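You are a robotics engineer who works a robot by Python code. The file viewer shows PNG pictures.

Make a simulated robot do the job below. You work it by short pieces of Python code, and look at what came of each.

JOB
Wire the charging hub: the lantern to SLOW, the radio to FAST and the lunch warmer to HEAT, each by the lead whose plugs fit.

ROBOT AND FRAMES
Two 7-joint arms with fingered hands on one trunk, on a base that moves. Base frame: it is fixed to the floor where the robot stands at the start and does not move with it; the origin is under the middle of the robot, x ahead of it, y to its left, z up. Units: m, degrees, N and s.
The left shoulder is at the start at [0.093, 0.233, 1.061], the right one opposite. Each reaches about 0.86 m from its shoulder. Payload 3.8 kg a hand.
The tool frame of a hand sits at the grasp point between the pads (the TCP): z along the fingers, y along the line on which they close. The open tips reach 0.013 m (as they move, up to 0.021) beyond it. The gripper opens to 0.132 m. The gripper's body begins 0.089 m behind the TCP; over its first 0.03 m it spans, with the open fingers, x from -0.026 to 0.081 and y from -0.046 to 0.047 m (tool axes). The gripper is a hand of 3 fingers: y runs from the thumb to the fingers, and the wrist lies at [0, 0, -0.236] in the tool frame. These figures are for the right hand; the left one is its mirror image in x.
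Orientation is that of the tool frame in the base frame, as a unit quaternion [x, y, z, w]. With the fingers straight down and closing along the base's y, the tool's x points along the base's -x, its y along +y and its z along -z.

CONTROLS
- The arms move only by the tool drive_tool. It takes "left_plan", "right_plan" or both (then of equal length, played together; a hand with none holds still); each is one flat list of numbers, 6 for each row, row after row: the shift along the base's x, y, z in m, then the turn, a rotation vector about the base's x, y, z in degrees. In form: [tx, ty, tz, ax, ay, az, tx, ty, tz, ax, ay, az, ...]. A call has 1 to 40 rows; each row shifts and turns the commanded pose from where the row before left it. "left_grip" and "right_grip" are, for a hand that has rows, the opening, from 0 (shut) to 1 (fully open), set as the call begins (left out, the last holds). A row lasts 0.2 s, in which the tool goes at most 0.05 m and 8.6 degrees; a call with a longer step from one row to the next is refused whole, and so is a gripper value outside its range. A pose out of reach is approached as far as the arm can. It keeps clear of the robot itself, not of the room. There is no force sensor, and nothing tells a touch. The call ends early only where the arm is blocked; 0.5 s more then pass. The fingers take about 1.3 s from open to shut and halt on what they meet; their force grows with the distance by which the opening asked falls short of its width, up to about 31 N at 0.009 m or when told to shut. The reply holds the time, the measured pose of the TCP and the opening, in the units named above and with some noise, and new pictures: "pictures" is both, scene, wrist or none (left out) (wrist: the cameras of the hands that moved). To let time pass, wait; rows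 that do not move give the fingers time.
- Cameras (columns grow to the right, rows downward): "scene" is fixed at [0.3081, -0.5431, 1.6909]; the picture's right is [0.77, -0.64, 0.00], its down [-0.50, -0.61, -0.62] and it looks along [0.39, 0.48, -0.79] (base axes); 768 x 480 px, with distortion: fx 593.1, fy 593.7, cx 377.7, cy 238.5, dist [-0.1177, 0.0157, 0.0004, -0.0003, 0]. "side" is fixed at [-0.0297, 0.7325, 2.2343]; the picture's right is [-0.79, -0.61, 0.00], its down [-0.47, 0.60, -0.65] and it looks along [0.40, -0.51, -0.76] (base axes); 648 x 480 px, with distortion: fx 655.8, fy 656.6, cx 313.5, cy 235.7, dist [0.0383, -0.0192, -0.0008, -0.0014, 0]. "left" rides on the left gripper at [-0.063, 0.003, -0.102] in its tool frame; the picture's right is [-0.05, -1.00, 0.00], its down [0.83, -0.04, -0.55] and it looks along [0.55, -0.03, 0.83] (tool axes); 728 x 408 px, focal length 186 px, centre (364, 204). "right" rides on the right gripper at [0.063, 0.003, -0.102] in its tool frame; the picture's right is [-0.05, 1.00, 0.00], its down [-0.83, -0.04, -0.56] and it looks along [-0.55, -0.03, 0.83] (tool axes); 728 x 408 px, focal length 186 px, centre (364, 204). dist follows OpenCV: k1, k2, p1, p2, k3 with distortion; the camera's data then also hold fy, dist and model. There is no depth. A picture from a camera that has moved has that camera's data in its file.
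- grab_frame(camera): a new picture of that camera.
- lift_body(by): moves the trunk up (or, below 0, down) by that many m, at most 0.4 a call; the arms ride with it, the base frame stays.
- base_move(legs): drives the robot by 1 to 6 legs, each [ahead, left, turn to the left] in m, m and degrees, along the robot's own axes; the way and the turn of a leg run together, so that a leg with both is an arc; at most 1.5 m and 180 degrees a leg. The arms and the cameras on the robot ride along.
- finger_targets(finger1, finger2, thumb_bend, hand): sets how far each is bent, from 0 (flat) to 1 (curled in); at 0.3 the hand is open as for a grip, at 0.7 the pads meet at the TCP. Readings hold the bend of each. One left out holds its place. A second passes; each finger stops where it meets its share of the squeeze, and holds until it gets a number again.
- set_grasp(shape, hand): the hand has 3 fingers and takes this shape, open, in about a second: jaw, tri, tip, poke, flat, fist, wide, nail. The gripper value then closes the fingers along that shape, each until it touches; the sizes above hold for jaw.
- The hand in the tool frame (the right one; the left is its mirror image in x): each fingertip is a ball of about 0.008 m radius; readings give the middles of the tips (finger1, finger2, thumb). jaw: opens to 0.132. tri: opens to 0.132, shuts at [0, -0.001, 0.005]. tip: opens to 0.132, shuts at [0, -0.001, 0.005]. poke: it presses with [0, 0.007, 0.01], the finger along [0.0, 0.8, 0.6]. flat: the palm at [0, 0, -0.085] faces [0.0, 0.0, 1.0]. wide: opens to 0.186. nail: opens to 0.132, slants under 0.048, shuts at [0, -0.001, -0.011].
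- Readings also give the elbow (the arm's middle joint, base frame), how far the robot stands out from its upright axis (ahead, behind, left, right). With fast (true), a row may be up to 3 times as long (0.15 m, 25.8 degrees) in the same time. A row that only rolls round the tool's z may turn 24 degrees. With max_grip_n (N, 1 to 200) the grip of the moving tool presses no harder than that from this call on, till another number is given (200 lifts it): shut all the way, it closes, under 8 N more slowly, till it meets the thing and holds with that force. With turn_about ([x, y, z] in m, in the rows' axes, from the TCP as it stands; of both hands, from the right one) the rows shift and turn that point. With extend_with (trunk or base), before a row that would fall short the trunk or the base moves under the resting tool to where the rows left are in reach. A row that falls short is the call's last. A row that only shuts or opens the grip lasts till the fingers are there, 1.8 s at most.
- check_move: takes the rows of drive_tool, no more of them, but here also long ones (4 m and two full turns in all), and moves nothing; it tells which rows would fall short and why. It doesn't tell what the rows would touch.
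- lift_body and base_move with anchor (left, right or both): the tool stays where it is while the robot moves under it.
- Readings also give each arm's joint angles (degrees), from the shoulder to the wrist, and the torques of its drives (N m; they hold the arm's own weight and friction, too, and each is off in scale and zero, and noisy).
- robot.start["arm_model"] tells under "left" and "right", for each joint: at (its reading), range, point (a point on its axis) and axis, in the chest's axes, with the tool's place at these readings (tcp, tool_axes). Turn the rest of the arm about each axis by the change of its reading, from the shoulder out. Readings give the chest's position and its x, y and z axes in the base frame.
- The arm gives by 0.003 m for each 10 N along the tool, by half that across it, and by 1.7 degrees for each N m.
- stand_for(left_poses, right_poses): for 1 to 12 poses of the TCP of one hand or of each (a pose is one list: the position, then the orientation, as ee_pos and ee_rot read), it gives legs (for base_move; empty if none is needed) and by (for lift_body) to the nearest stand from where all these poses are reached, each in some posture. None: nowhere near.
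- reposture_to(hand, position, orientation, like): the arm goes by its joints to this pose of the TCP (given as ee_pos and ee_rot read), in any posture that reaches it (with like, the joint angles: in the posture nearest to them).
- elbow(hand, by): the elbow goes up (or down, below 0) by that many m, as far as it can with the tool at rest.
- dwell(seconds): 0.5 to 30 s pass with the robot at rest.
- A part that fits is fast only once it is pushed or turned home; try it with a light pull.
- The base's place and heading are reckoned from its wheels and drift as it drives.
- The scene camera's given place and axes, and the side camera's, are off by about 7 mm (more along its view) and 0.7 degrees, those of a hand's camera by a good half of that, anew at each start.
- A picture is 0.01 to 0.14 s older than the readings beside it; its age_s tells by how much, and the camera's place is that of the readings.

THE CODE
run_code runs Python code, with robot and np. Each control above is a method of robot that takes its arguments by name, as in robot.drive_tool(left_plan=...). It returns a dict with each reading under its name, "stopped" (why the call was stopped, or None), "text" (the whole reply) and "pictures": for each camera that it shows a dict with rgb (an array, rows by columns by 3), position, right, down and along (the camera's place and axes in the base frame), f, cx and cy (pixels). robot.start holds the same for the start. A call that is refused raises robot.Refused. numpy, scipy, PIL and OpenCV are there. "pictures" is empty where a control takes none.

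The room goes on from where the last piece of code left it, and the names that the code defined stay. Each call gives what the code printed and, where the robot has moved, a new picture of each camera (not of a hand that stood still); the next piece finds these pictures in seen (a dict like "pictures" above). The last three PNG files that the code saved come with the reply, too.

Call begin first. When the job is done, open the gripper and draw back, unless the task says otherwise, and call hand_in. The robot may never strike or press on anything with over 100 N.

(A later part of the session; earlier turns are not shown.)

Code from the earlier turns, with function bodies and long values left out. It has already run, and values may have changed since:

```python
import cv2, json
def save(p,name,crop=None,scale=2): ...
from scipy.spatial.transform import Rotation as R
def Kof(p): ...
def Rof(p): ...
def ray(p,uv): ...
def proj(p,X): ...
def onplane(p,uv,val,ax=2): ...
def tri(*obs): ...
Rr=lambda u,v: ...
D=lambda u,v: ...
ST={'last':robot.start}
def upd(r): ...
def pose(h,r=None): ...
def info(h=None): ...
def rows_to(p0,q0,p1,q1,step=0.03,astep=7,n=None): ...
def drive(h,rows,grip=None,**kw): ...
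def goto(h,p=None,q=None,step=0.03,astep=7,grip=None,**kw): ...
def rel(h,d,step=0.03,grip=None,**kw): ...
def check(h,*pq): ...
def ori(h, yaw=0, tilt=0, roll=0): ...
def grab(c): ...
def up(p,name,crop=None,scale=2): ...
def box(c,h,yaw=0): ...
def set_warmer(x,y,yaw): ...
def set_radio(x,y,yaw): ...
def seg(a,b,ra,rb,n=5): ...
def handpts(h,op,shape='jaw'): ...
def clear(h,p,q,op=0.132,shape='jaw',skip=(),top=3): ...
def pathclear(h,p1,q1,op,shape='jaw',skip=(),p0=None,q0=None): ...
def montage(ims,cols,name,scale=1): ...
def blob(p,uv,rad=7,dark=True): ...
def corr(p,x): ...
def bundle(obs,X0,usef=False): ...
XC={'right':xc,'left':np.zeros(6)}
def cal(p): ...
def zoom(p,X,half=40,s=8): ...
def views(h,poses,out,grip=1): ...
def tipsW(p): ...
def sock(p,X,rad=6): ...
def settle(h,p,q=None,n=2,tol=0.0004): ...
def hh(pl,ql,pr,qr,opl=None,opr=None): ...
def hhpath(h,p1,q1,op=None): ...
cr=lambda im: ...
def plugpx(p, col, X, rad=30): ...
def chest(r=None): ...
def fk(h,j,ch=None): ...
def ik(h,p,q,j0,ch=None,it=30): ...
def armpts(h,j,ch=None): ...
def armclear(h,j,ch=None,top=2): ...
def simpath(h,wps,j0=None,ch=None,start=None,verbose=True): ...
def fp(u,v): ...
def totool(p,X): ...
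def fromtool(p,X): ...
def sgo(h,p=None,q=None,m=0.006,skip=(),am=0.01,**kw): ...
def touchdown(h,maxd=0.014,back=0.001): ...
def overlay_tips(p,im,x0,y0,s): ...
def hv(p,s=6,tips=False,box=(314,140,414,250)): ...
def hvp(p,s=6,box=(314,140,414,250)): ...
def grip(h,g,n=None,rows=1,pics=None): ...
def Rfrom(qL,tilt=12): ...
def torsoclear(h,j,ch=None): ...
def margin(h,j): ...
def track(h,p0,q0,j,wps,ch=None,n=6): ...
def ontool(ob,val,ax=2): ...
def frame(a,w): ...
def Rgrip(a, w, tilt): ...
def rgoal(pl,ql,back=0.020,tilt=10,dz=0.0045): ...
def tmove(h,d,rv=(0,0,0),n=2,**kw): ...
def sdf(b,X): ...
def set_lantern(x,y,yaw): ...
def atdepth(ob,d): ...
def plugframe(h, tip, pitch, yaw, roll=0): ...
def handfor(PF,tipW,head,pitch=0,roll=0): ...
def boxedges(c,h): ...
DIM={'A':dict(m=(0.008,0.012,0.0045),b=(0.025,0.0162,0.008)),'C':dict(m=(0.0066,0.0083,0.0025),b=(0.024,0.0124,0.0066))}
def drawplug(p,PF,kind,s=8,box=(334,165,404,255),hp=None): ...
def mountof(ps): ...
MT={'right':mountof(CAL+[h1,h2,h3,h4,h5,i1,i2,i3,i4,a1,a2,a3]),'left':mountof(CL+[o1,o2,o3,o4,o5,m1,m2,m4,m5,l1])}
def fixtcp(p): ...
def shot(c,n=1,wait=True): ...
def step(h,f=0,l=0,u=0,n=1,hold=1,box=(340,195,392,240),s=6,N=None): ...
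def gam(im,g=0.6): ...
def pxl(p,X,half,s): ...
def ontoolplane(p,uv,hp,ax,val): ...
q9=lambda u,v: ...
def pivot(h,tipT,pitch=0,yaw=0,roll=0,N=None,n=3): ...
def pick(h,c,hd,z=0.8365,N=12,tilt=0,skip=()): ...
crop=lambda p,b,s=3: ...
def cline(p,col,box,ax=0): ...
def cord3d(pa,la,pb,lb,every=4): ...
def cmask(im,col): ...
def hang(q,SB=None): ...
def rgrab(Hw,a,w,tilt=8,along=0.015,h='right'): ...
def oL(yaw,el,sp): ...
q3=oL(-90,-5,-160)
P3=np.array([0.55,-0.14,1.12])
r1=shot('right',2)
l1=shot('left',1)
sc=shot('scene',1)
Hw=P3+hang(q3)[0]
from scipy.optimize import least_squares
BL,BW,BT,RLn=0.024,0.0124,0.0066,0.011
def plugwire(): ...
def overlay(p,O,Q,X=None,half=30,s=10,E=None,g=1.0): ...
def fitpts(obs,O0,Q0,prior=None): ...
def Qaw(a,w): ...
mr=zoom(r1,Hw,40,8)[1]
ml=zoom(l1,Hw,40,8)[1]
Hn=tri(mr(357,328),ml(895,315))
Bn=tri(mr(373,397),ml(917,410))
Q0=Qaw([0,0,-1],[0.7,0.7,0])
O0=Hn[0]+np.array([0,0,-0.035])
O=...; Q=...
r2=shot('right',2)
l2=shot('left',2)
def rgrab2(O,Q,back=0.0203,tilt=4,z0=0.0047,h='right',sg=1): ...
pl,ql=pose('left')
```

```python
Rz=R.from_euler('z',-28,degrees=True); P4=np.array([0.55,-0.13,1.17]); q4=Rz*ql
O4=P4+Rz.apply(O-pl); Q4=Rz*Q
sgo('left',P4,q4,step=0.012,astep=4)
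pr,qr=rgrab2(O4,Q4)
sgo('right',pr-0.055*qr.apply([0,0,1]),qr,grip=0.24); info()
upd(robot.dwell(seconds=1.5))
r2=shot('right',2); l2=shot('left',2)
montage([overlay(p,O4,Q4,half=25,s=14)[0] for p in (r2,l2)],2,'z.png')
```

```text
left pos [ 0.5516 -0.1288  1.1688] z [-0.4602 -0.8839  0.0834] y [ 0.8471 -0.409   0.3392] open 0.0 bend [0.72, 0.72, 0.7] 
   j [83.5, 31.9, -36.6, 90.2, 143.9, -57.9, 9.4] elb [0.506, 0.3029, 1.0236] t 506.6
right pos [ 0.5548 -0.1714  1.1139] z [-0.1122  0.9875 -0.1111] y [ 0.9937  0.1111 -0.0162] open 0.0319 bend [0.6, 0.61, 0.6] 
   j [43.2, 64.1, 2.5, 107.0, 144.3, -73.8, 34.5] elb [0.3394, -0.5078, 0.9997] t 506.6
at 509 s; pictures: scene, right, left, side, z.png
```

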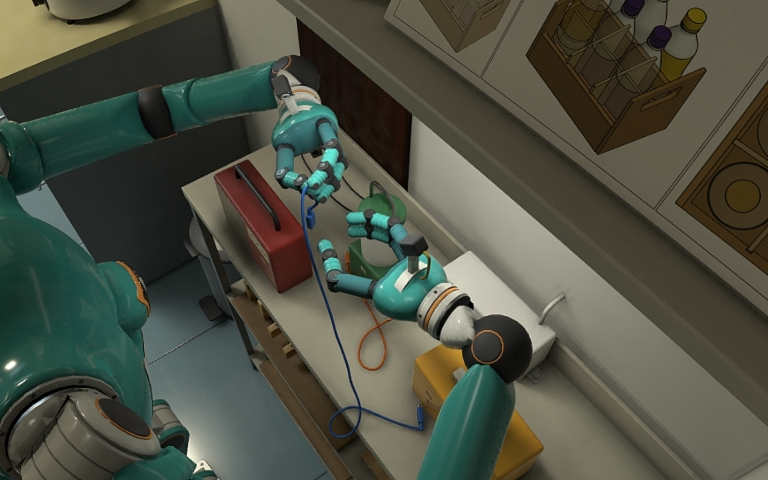

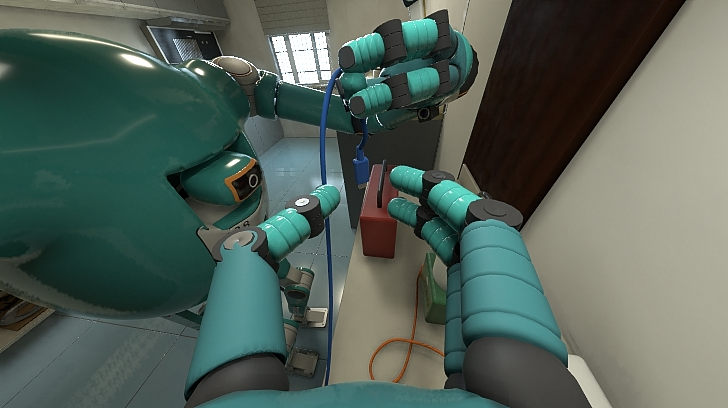

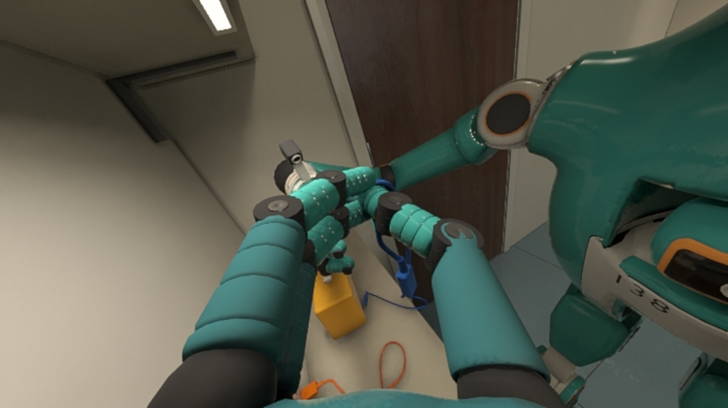

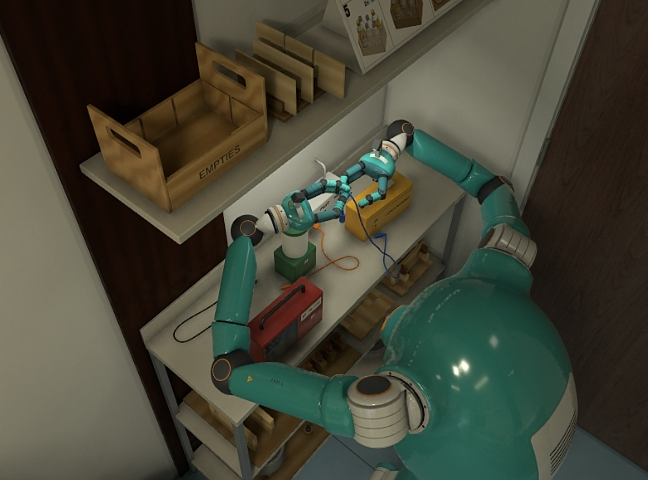

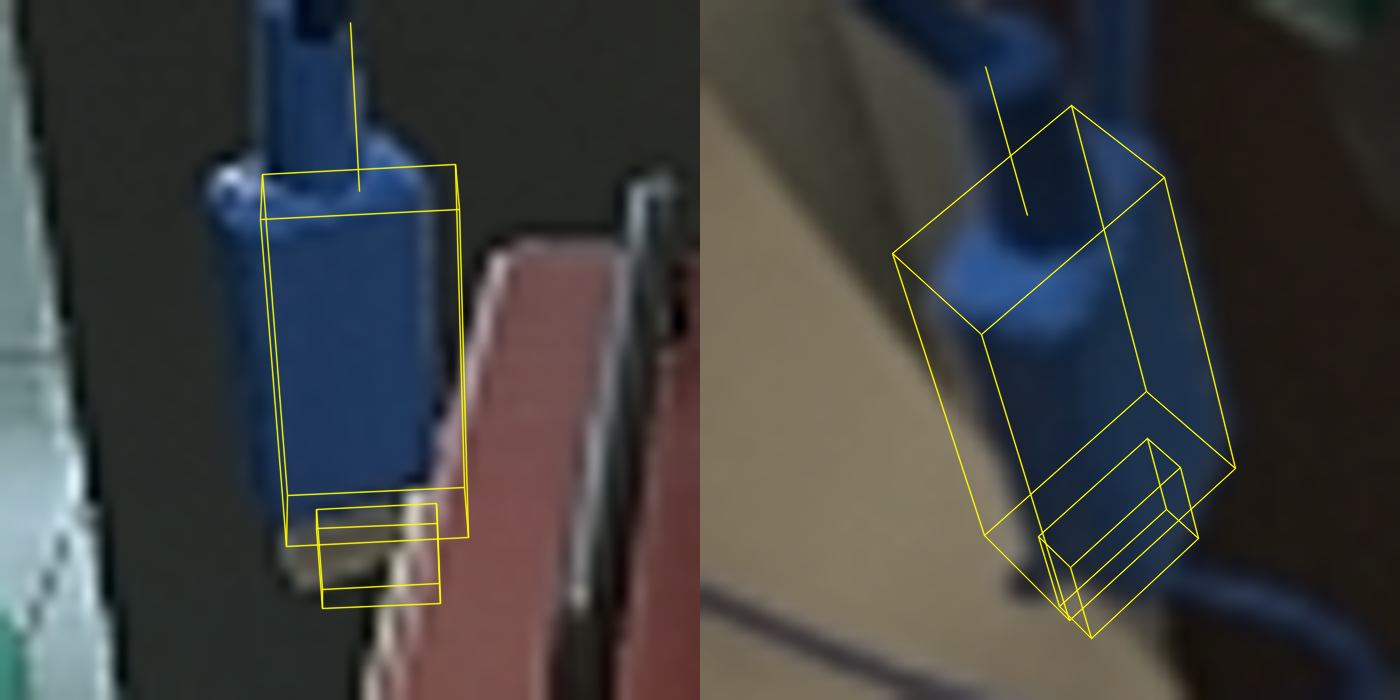

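```python
mr=overlay(r2,O4,Q4,half=25,s=14)[1]; ml=overlay(l2,O4,Q4,half=25,s=14)[1]
O,Q=fitpts([(ml(1010,55),[-BL-RLn,0,0]),(mr(313,183),[-BL,0,0]),(ml(1052,222),[-BL,0,0]),(mr(232,235),[-BL,-BW/2,BT/2]),(mr(430,190),[-BL,BW/2,BT/2]),(mr(283,535),[0,-BW/2,BT/2]),(mr(442,480),[0,BW/2,BT/2]),(ml(985,315),[-BL,BW/2,0]),(ml(1122,138),[-BL,-BW/2,0])],O4,Q4,prior=lambda O,Q:Q.apply([1,0,0])[:2]*20)
print(O,Q.as_matrix().T, np.degrees(np.arctan2(*Q.apply([0,1,0])[1::-1])))
upd(robot.dwell(seconds=3))
r3=shot('right',2); l3=shot('left',2)
montage([overlay(p,O,Q,half=25,s=12)[0] for p in (r2,l2,r3,l3)],2,'z.png')
```

```text
res [ 0.1 -0.2  1.6  0.2  1.  -0.6  1.4 -0.5  0.9  0.3 -0.2 -0.   0.8  1.5
  0.8 -0.8  0.8 -0.8]
[ 0.5457 -0.1118  1.0875] [[-0.0145  0.0537 -0.9985]
 [ 0.9428  0.3332  0.0042]
 [ 0.3329 -0.9413 -0.0555]] 19.465581212541455
at 513 s; pictures: scene, side, z.png
```

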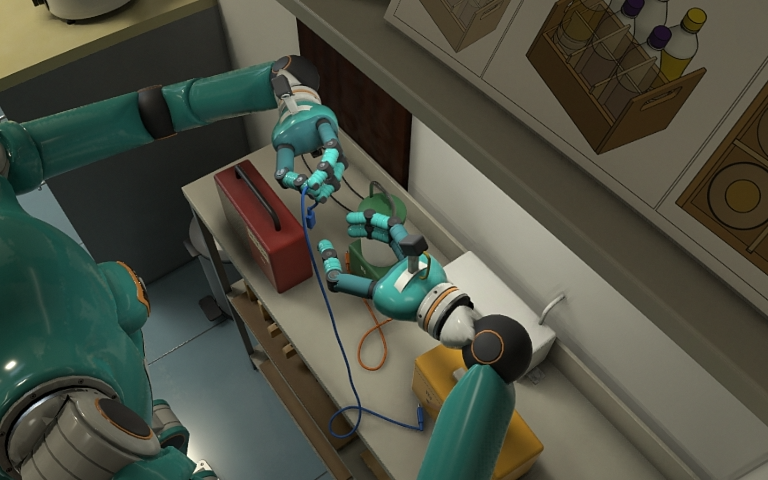

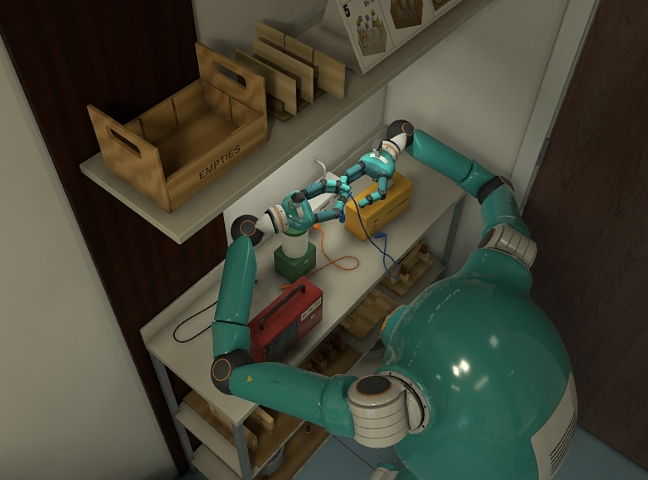

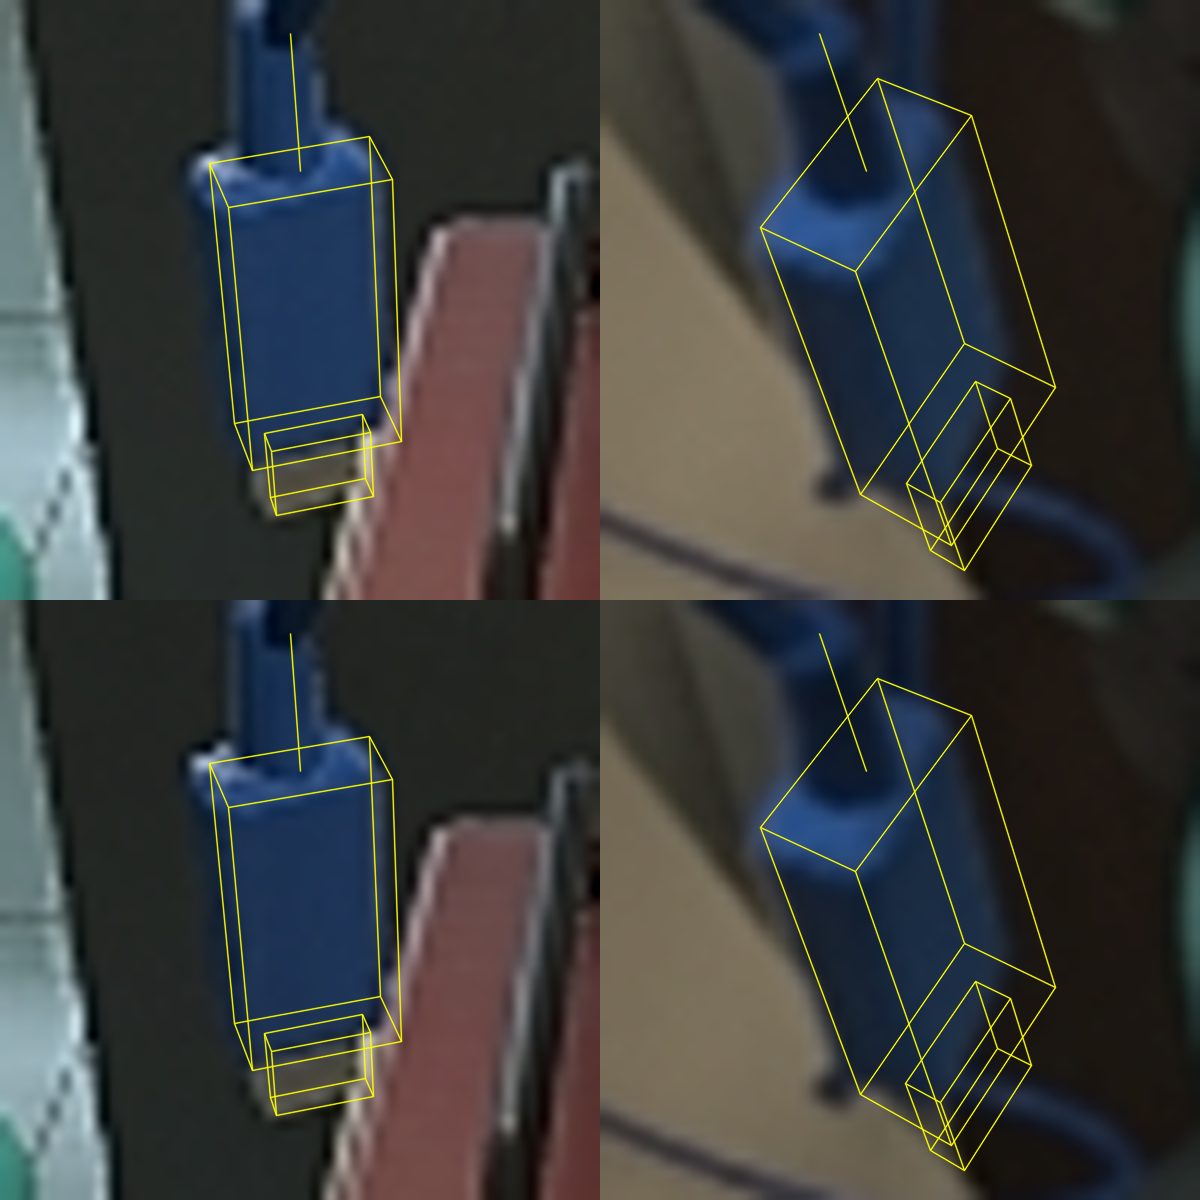

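```python
Qv=Qaw([0,0,-1],[np.cos(np.radians(21)),np.sin(np.radians(21)),0])
pr,qr=rgrab2(O,Qv); zr=qr.apply([0,0,1]); yr=qr.apply([0,1,0])
simpath('right',[(pr-0.05*zr,qr),(pr,qr)])
sgo('right',pr-0.045*zr+0.012*yr+[0,0,-0.035],qr); v1=shot('right',2)
sgo('right',pr-0.03*zr+0.005*yr,qr,grip=0.2); v2=shot('right',2)
montage([overlay(p,O,Qv,half=27,s=12)[0] for p in (v1,v2)],2,'z.png')
```

```text
right [ 0.5652 -0.1628  1.1116] j [ 56.  57.  -7.  93. 147. -89.  29.] err 0.000 arm (0.086, 'warmer') hand [(0.068, 'lhandle')] elb [ 0.4  -0.47  1.  ]
right [ 0.5474 -0.1162  1.1081] j [ 56.  54.  -9. 101. 144. -81.  32.] err 0.000 arm (0.084, 'warmer') hand [(0.0642, 'lhandle')] elb [ 0.4  -0.46  0.98]
at 516 s; pictures: scene, right, side, z.png
```

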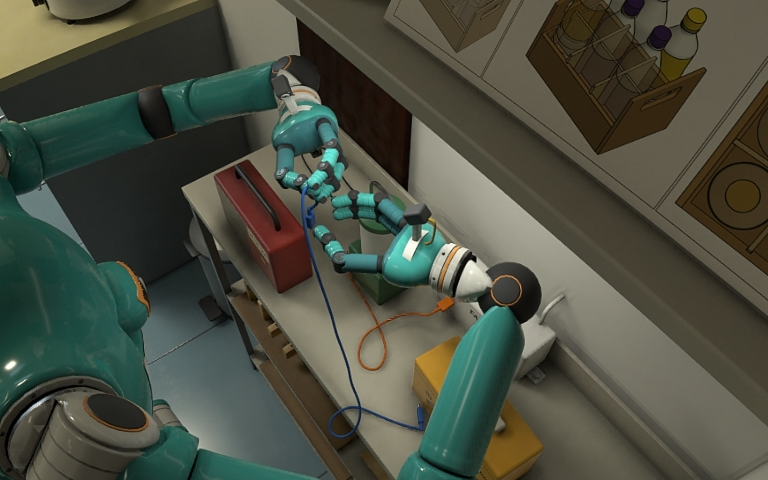

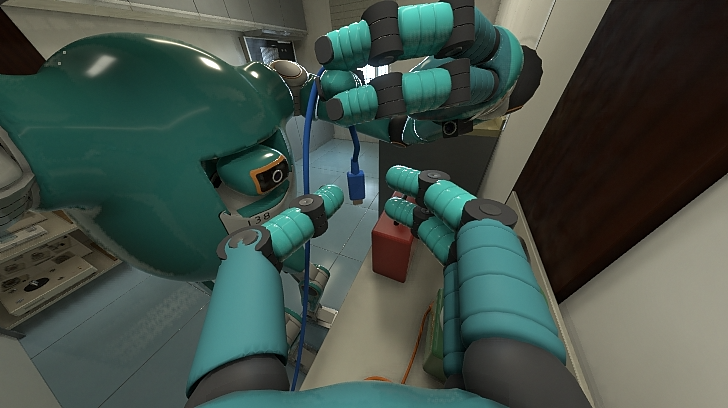

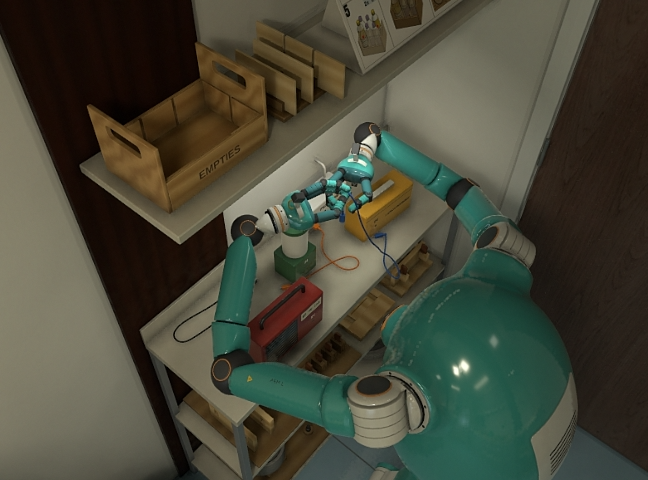

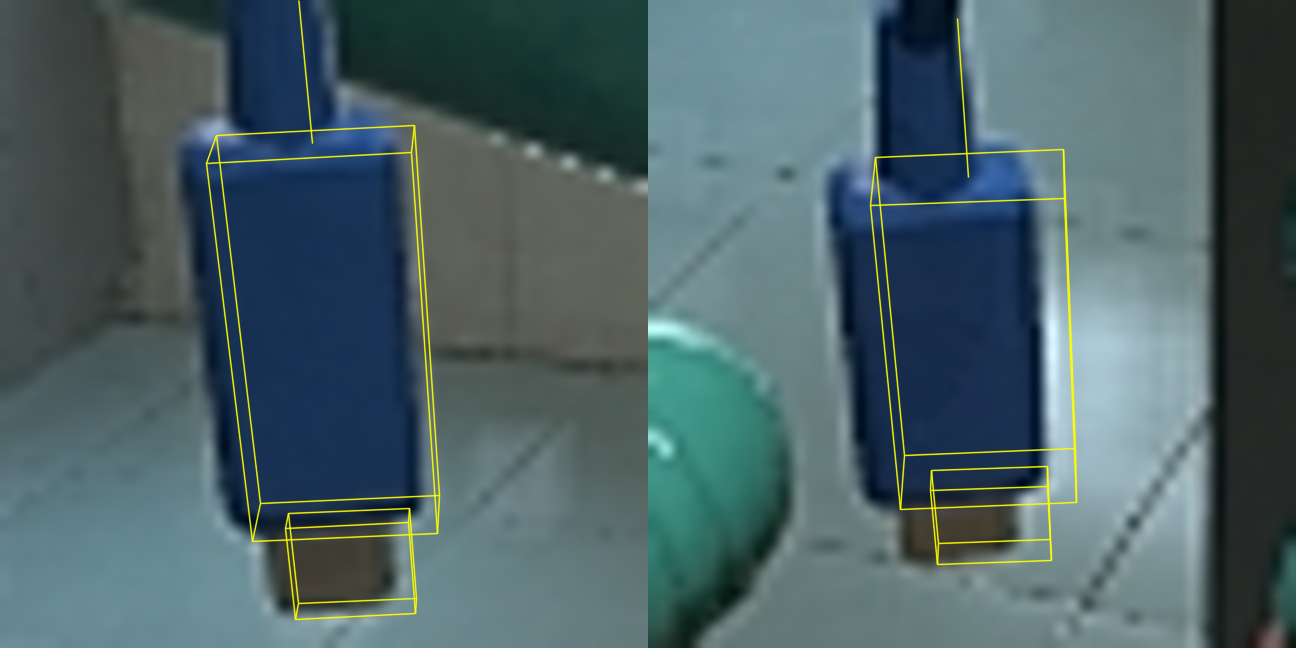

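```python
m1=overlay(v1,O,Qv,half=27,s=12)[1]; m2=overlay(v2,O,Qv,half=27,s=12)[1]
obs=[(m1(183,174),[-BL,-BW/2,BT/2]),(m1(398,158),[-BL,BW/2,BT/2]),(m1(228,538),[0,-BW/2,BT/2]),(m1(422,520),[0,BW/2,BT/2]),
     (m2(830,228),[-BL,-BW/2,BT/2]),(m2(1037,207),[-BL,BW/2,BT/2]),(m2(868,507),[0,-BW/2,BT/2]),(m2(1048,490),[0,BW/2,BT/2]),
     (m1(335,608),[0.0066,0,0.00125]),(m2(960,558),[0.0066,0,0.00125]),(m2(932,183),[-BL,0,0])]
O2,Q2=fitpts(obs,O,Qv,prior=lambda O,Q:Q.apply([1,0,0])[:2]*20)
print(O2,Q2.as_matrix().T, np.degrees(np.arctan2(*Q2.apply([0,1,0])[1::-1])))
montage([overlay(p,O2,Q2,half=27,s=11)[0] for p in (v1,v2,r3,l3)],2,'z.png')
```

```text
res [-0.4 -0.1 -1.2 -0.2 -0.   0.5 -0.8  0.6  1.1 -0.7  0.1 -0.5  0.7  0.4
  0.3  0.2 -0.6  0.2  0.6 -0.3  0.4  0. ]
[ 0.5435 -0.112   1.0876] [[-0.0238  0.0516 -0.9984]
 [ 0.8879  0.46    0.0026]
 [ 0.4594 -0.8864 -0.0568]] 27.387292812279718
at 516 s; pictures: z.png
```

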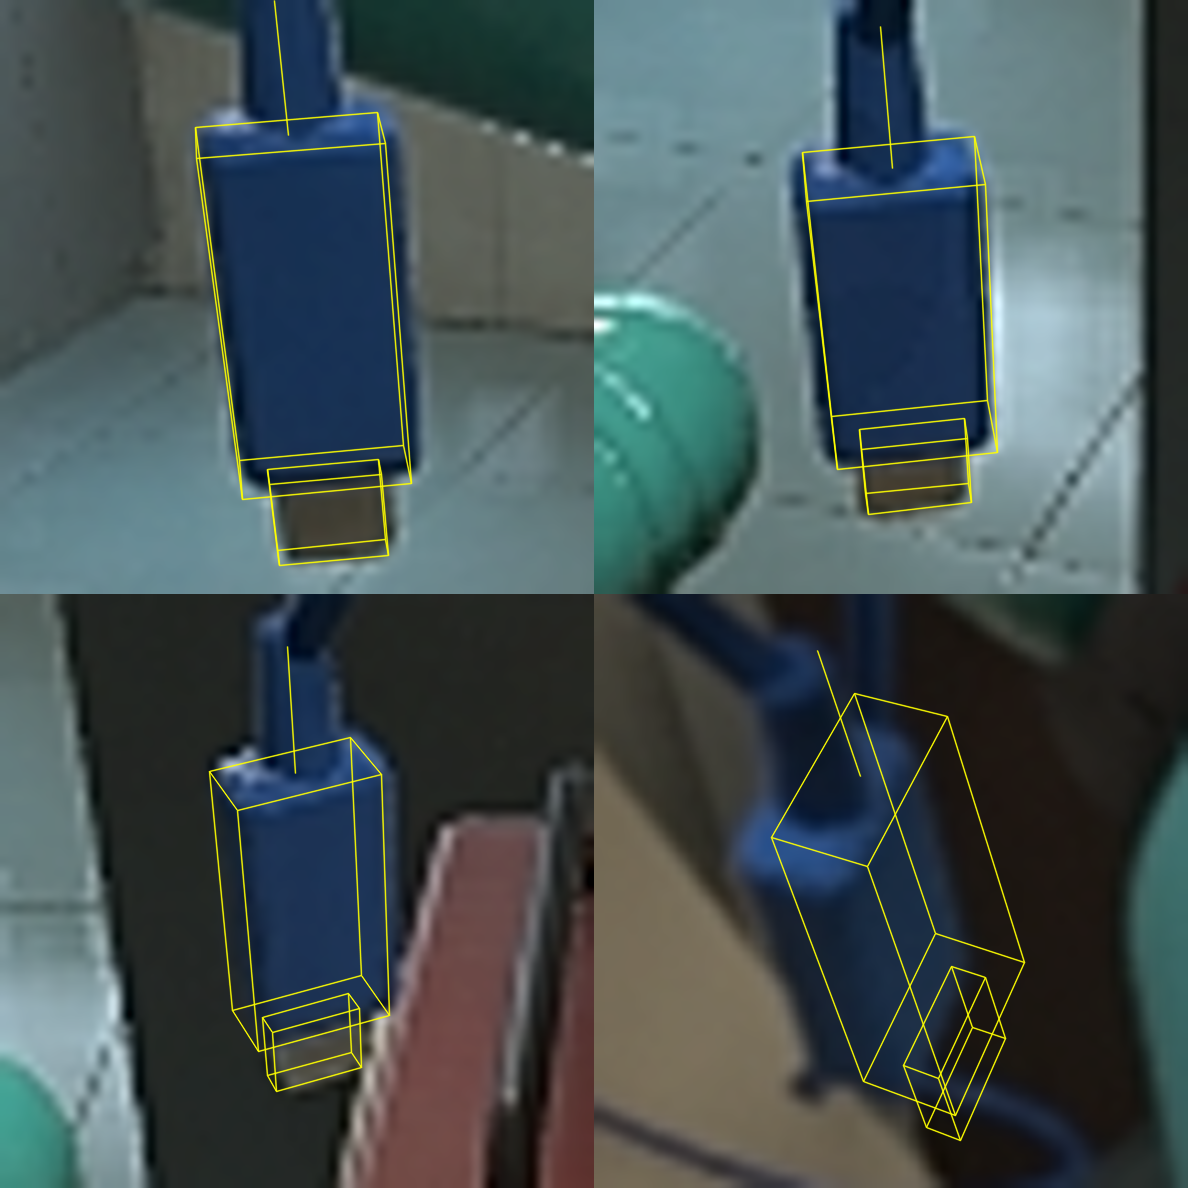

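```python
Qv=Qaw([-0.01,0.02,-1],[np.cos(np.radians(27)),np.sin(np.radians(27)),0])
Cb=O2+Q2.apply([-0.018,0,0]); Ov=Cb+Qv.apply([0.018,0,0])
pr,qr=rgrab2(Ov,Qv); zr=qr.apply([0,0,1]); yr=qr.apply([0,1,0])
sgo('right',pr-0.02*zr,qr,step=0.01)
sgo('right',pr,qr,step=0.006); print(settle('right',pr,qr)); info('right')
v3=shot('right',2); l4=shot('left',2)
def tipsover(p,h,X,half,s,im=None,hp=None):
    p=cal(p); im=zoom(p,X,half,s)[0].copy() if im is None else im; uv0=proj(p,X)[0].astype(int)-half
    t,q=pose(h) if hp is None else hp['tcp']
    for f in ST['last'][h+'_fingertips']:
        Xw=t+q.apply(f); uv=(proj(p,Xw)[0]-uv0+.5)*s-.5; d=(Xw-p['position'])@p['along']
        cv2.circle(im,tuple(map(int,uv.round())),int(0.008*p['f']/d*s),(255,0,255),1,cv2.LINE_AA)
    return im
X=Ov+Qv.apply([-0.018,0,0])
montage([tipsover(p,'right',X,55,8,overlay(p,Ov,Qv,X,half=55,s=8)[0]) for p in (v3,l4)],2,'z.png')
```

```text
[-0.      0.0004 -0.0002]
right pos [ 0.5461 -0.1168  1.1079] z [-0.4574  0.8878 -0.0512] y [ 0.889   0.4578 -0.0052] open 0.0267 bend [0.62, 0.62, 0.62] 
   j [59.0, 51.1, -10.7, 95.7, 146.0, -88.2, 30.7] elb [0.4167, -0.4415, 0.9812] t 520.7
at 522 s; pictures: scene, right, side, z.png
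```

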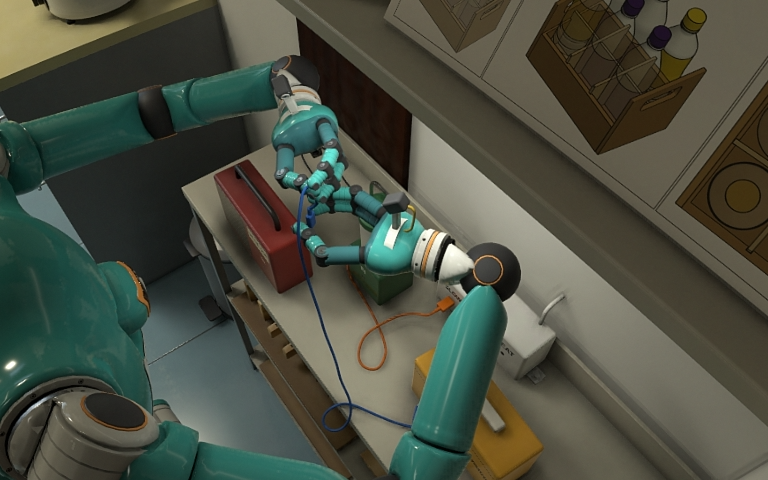

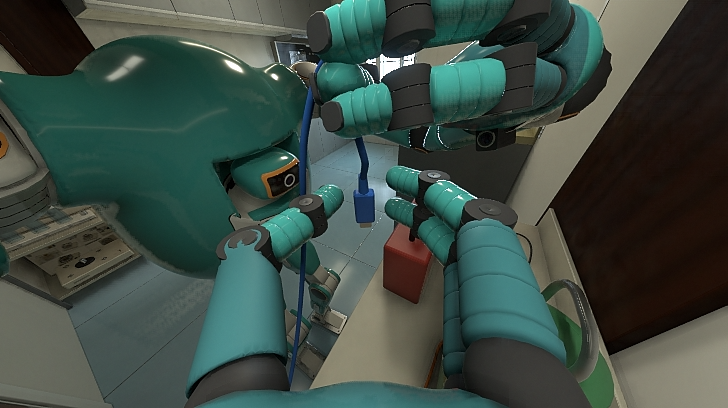

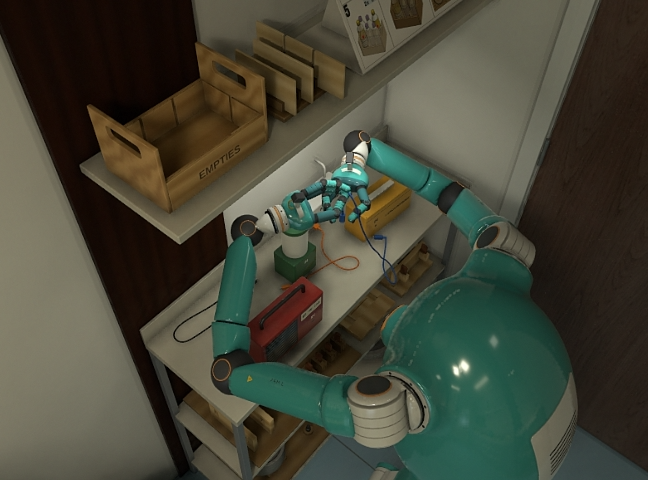

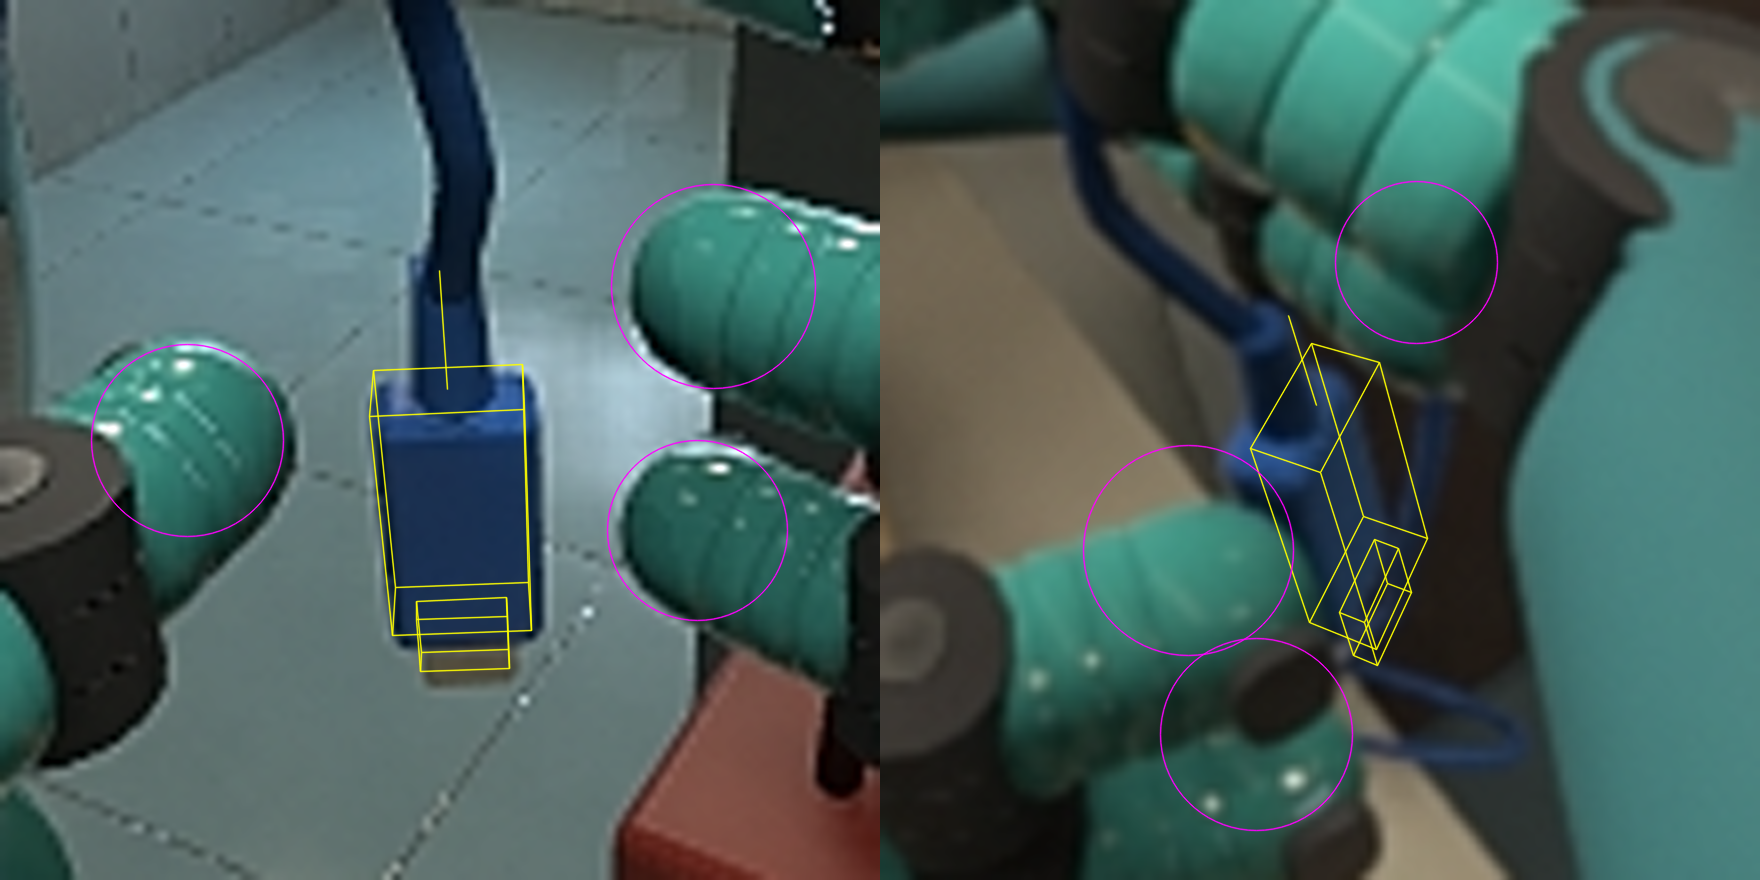

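```python
print(XC)
print(l4['tcp'][0],pose('left')[0],v3['tcp'][0],pose('right')[0])
print(ST['last']['left_fingertips'],ST['last']['right_fingertips'])
Xl=pose('left')[0]
montage([tipsover(l4,'left',Xl,45,9,hp=l4),tipsover(v3,'right',pose('right')[0],45,9,hp=v3),tipsover(v3,'left',Xl,45,9,hp=l4)],3,'z.png')
```

```text
{'right': array([-0.0009, -0.0027,  0.0019, -0.0027,  0.0082, -0.0031]), 'left': array([-0.0023,  0.0026,  0.0042,  0.0056,  0.0045,  0.0102])}
[ 0.5499 -0.1284  1.1686] [ 0.5517 -0.1288  1.1687] [ 0.5481 -0.1184  1.1078] [ 0.5461 -0.1168  1.108 ]
[[-0.0124, 0.003, 0.0037], [0.0128, 0.002, 0.0048], [0.0, -0.0023, 0.0034]] [[0.0118, 0.0211, 0.0045], [-0.0124, 0.0211, 0.0058], [-0.0001, -0.022, 0.0042]]
at 522 s; pictures: none, as the robot has not moved
```

```python
print(MT)
for h in ('left','right'):
    for i in range(4):
        p=shot(h,1); t,q=pose(h)
        print(h,p['tcp'][0],t,(q.inv()*p['tcp'][1]).as_rotvec(degrees=True).round(2),q.inv().apply(p['tcp'][0]-t))
```

```text
{'right': (array([ 0.0628,  0.0029, -0.1022]), Rotation.from_matrix(array([[-0.0522, -0.8306, -0.5544],
                            [ 0.9986, -0.0433, -0.0291],
                            [ 0.0001, -0.5552,  0.8317]]))), 'left': (array([-0.0636,  0.0032, -0.1011]), Rotation.from_matrix(array([[-0.0515,  0.8304,  0.5548],
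                            [-0.9987, -0.0429, -0.0286],
                            [ 0.0001, -0.5556,  0.8315]])))}
left [ 0.5499 -0.1284  1.1686] [ 0.5517 -0.1288  1.1687] [ 0.09 -0.06 -0.13] [-0.0005 -0.0017  0.0005]
left [ 0.5499 -0.1284  1.1686] [ 0.5517 -0.1288  1.1687] [ 0.09 -0.06 -0.13] [-0.0005 -0.0017  0.0005]
left [ 0.5499 -0.1284  1.1686] [ 0.5517 -0.1288  1.1687] [ 0.09 -0.06 -0.13] [-0.0005 -0.0017  0.0005]
left [ 0.5499 -0.1284  1.1686] [ 0.5517 -0.1288  1.1687] [ 0.08 -0.06 -0.14] [-0.0005 -0.0017  0.0005]
right [ 0.5481 -0.1184  1.1077] [ 0.5461 -0.1168  1.1079] [ 0.2   0.11 -0.09] [-0.0003  0.0011 -0.0024]
right [ 0.5481 -0.1184  1.1077] [ 0.5461 -0.1168  1.1079] [ 0.02 -0.05  0.01] [-0.0003  0.0011 -0.0024]
right [ 0.5481 -0.1184  1.1077] [ 0.5461 -0.1168  1.108 ] [-0.05 -0.   -0.06] [-0.0004  0.0011 -0.0024]
right [ 0.5481 -0.1184  1.1077] [ 0.5461 -0.1168  1.108 ] [-0.05 -0.   -0.06] [-0.0004  0.0011 -0.0024]
at 526 s; pictures: scene, side
```

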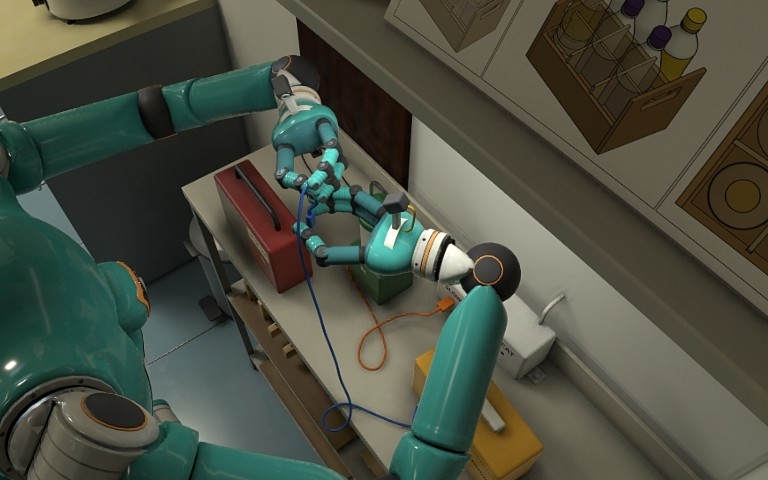

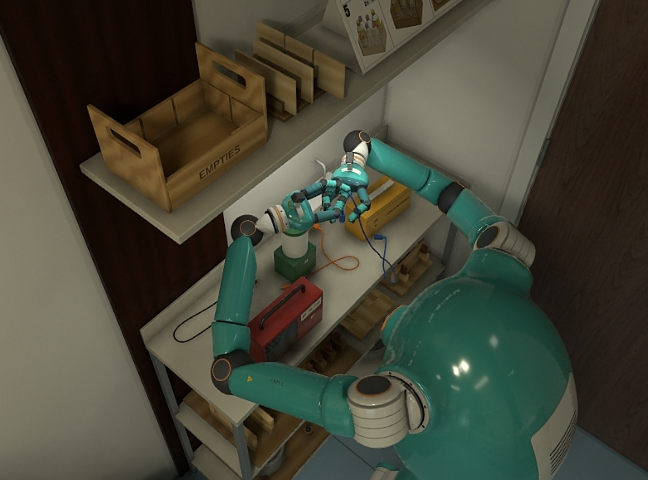

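View /

```text
2.0G	/
644K	/bin
4.0K	/bin/[
4.0K	/bin/arch
4.0K	/bin/awk
4.0K	/bin/b2sum
4.0K	/bin/base32
4.0K	/bin/base64
4.0K	/bin/basename
4.0K	/bin/basenc
4.0K	/bin/bash
4.0K	/bin/bashbug
4.0K	/bin/cat
4.0K	/bin/chcon
4.0K	/bin/chgrp
4.0K	/bin/chmod
4.0K	/bin/chown
4.0K	/bin/chroot
4.0K	/bin/cksum
4.0K	/bin/cmp
4.0K	/bin/comm
4.0K	/bin/convert
4.0K	/bin/coreutils
4.0K	/bin/cp
4.0K	/bin/csplit
4.0K	/bin/cut
4.0K	/bin/date
4.0K	/bin/dd
4.0K	/bin/df
4.0K	/bin/diff
4.0K	/bin/diff3
4.0K	/bin/dir
4.0K	/bin/dircolors
4.0K	/bin/dirname
4.0K	/bin/du
4.0K	/bin/echo
4.0K	/bin/egrep
4.0K	/bin/env
4.0K	/bin/expand
4.0K	/bin/expr
4.0K	/bin/factor
4.0K	/bin/false
4.0K	/bin/fgrep
4.0K	/bin/find
4.0K	/bin/fmt
4.0K	/bin/fold
4.0K	/bin/free
4.0K	/bin/gawk
4.0K	/bin/grep
4.0K	/bin/groups
4.0K	/bin/gunzip
4.0K	/bin/gzexe
4.0K	/bin/gzip
4.0K	/bin/head
4.0K	/bin/hostid
4.0K	/bin/hugetop
4.0K	/bin/id
4.0K	/bin/install
4.0K	/bin/join
4.0K	/bin/kill
4.0K	/bin/less
4.0K	/bin/lesskey
4.0K	/bin/link
4.0K	/bin/ln
4.0K	/bin/logname
4.0K	/bin/ls
4.0K	/bin/md5sum
4.0K	/bin/mkdir
4.0K	/bin/mkfifo
4.0K	/bin/mknod
4.0K	/bin/mktemp
4.0K	/bin/mv
4.0K	/bin/nice
4.0K	/bin/nl
4.0K	/bin/nohup
4.0K	/bin/nproc
4.0K	/bin/numfmt
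4.0K	/bin/od
4.0K	/bin/paste
4.0K	/bin/pathchk
4.0K	/bin/pgrep
4.0K	/bin/pidof
4.0K	/bin/pidwait
4.0K	/bin/pinky
4.0K	/bin/pkill
4.0K	/bin/pmap
4.0K	/bin/pr
4.0K	/bin/printenv
4.0K	/bin/printf
4.0K	/bin/ps
4.0K	/bin/ptx
4.0K	/bin/pwd
4.0K	/bin/pwdx
4.0K	/bin/python
4.0K	/bin/python3
4.0K	/bin/readlink
4.0K	/bin/realpath
4.0K	/bin/rm
4.0K	/bin/rmdir
4.0K	/bin/runcon
4.0K	/bin/sdiff
4.0K	/bin/sed
4.0K	/bin/seq
4.0K	/bin/sh
4.0K	/bin/sha1sum
4.0K	/bin/sha224sum
4.0K	/bin/sha256sum
4.0K	/bin/sha384sum
4.0K	/bin/sha512sum
4.0K	/bin/shred
4.0K	/bin/shuf
4.0K	/bin/slabtop
4.0K	/bin/sleep
4.0K	/bin/sort
4.0K	/bin/split
4.0K	/bin/stat
4.0K	/bin/stdbuf
4.0K	/bin/stty
4.0K	/bin/sum
4.0K	/bin/sync
4.0K	/bin/sysctl
4.0K	/bin/tac
4.0K	/bin/tail
4.0K	/bin/tar
4.0K	/bin/tee
4.0K	/bin/test
4.0K	/bin/timeout
4.0K	/bin/tload
4.0K	/bin/top
4.0K	/bin/touch
4.0K	/bin/tr
4.0K	/bin/true
4.0K	/bin/truncate
4.0K	/bin/tsort
4.0K	/bin/tty
4.0K	/bin/uname
4.0K	/bin/uncompress
4.0K	/bin/unexpand
4.0K	/bin/uniq
4.0K	/bin/unlink
4.0K	/bin/uptime
4.0K	/bin/users
4.0K	/bin/vdir
4.0K	/bin/vmstat
4.0K	/bin/w
4.0K	/bin/watch
4.0K	/bin/wc
4.0K	/bin/which
4.0K	/bin/who
4.0K	/bin/whoami
4.0K	/bin/xargs
4.0K	/bin/yes
4.0K	/bin/zcat
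4.0K	/bin/zcmp
4.0K	/bin/zdiff
4.0K	/bin/zegrep
4.0K	/bin/zfgrep
4.0K	/bin/zforce
4.0K	/bin/zgrep
4.0K	/bin/zless
4.0K	/bin/zmore
4.0K	/bin/znew
4.0K	/container_info.json
0	/dev
0	/dev/btrfs-control
0	/dev/console
0	/dev/cpu_dma_latency
0	/dev/fd
0	/dev/full
0	/dev/fuse
0	/dev/hwrng
0	/dev/kmsg
0	/dev/kvm
0	/dev/loop-control
0	/dev/loop0
0	/dev/loop1
0	/dev/loop2
0	/dev/loop3
0	/dev/loop4
0	/dev/loop5
0	/dev/loop6
0	/dev/loop7
0	/dev/net
0	/dev/null
0	/dev/ptmx
0	/dev/pts
0	/dev/random
0	/dev/shm
0	/dev/stderr
0	/dev/stdin
0	/dev/stdout
0	/dev/tty
0	/dev/tty0
0	/dev/tty1
0	/dev/tty10
0	/dev/tty11
0	/dev/tty12
0	/dev/tty13
0	/dev/tty14
0	/dev/tty15
0	/dev/tty16
0	/dev/tty17
0	/dev/tty18
0	/dev/tty19
0	/dev/tty2
0	/dev/tty20
0	/dev/tty21
0	/dev/tty22
0	/dev/tty23
0	/dev/tty24
0	/dev/tty25
0	/dev/tty26
0	/dev/tty27
0	/dev/tty28
0	/dev/tty29
0	/dev/tty3
0	/dev/tty30
0	/dev/tty31
0	/dev/tty32
0	/dev/tty33
0	/dev/tty34
0	/dev/tty35
0	/dev/tty36
0	/dev/tty37
0	/dev/tty38
0	/dev/tty39
0	/dev/tty4
0	/dev/tty40
0	/dev/tty41
0	/dev/tty42
0	/dev/tty43
0	/dev/tty44
0	/dev/tty45
0	/dev/tty46
0	/dev/tty47
0	/dev/tty48
0	/dev/tty49
0	/dev/tty5
0	/dev/tty50
0	/dev/tty51
0	/dev/tty52
0	/dev/tty53
0	/dev/tty54
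0	/dev/tty55
0	/dev/tty56
0	/dev/tty57
0	/dev/tty58
0	/dev/tty59
0	/dev/tty6
0	/dev/tty60
0	/dev/tty61
0	/dev/tty62
0	/dev/tty63
0	/dev/tty7
0	/dev/tty8
0	/dev/tty9
0	/dev/ttyS0
0	/dev/urandom
0	/dev/userfaultfd
0	/dev/vcs
0	/dev/vcs1
0	/dev/vcsa
0	/dev/vcsa1
0	/dev/vcsu
0	/dev/vcsu1
0	/dev/vda
0	/dev/vdb
0	/dev/vga_arbiter
0	/dev/vsock
0	/dev/zero
0	/dev/zram0
524K	/etc
4.0K	/etc/group
4.0K	/etc/hostname
4.0K	/etc/hosts
4.0K	/etc/ld-nix.so.preload
4.0K	/etc/ld.so.preload
4.0K	/etc/nsswitch.conf
4.0K	/etc/passwd
4.0K	/etc/profile.d
4.0K	/etc/protocols
4.0K	/etc/resolv.conf
4.0K	/etc/services
476K	/etc/ssl
12K	/home
4.0K	/home/agent
4.0K	/home/setup
4.0K	/include
44K	/include/gawkapi.h
32K	/lib
4.0K	/lib/bash
4.0K	/lib/gawk
4.0K	/lib/libguard.so
4.0K	/lib/libproc2.la
4.0K	/lib/libproc2.so
4.0K	/lib/libproc2.so.1
4.0K	/lib/libproc2.so.1.0.2
8.0K	/lib64
4.0K	/lib64/ld-linux-x86-64.so.2
28K	/libexec
4.0K	/libexec/awk
4.0K	/libexec/coreutils
4.0K	/libexec/frcode
4.0K	/libexec/less-osc8-open
4.0K	/libexec/lessecho
4.0K	/libexec/rmt
12K	/lost+found
337M	/mnt
337M	/mnt/sandboxing
1.2G	/nix
4.0K	/old_root
136M	/opt
0	/proc
4.0K	/root
4.0K	/sbin
36K	/sbin/free
40K	/sbin/hugetop
32K	/sbin/kill
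56K	/sbin/pgrep
28K	/sbin/pidof
56K	/sbin/pidwait
56K	/sbin/pkill
44K	/sbin/pmap
180K	/sbin/ps
24K	/sbin/pwdx
36K	/sbin/slabtop
36K	/sbin/sysctl
28K	/sbin/tload
172K	/sbin/top
24K	/sbin/uptime
48K	/sbin/vmstat
40K	/sbin/w
56K	/sbin/watch
1.8M	/share
4.0K	/share/awk
1.5M	/share/locale
308K	/share/man
0	/sys
0	/sys/block
0	/sys/bus
0	/sys/class
0	/sys/dev
0	/sys/devices
0	/sys/firmware
0	/sys/fs
0	/sys/kernel
0	/sys/module
0	/sys/power
4.0K	/tmp
24K	/usr
4.0K	/usr/bin
16K	/usr/local
8.0K	/var
4.0K	/var/tmp
387M	/workdir
4.0K	/workdir/pics
387M	/workdir/runs
```

```python
v3=shot('right',2); l4=shot('left',2)
Xl=l4['tcp'][0]
montage([tipsover(l4,'left',Xl,55,6,hp=l4),tipsover(v3,'left',Xl,55,6,hp=l4)]+[tipsover(p,'right',X,55,6,overlay(p,Ov,Qv,X,half=55,s=6)[0],hp=v3) for p in (v3,l4)],2,'z2.png')
print(totool(v3,X))
```

```text
[-0.0018 -0.0012  0.0069]
at 527 s; pictures: scene, side, z2.png
```

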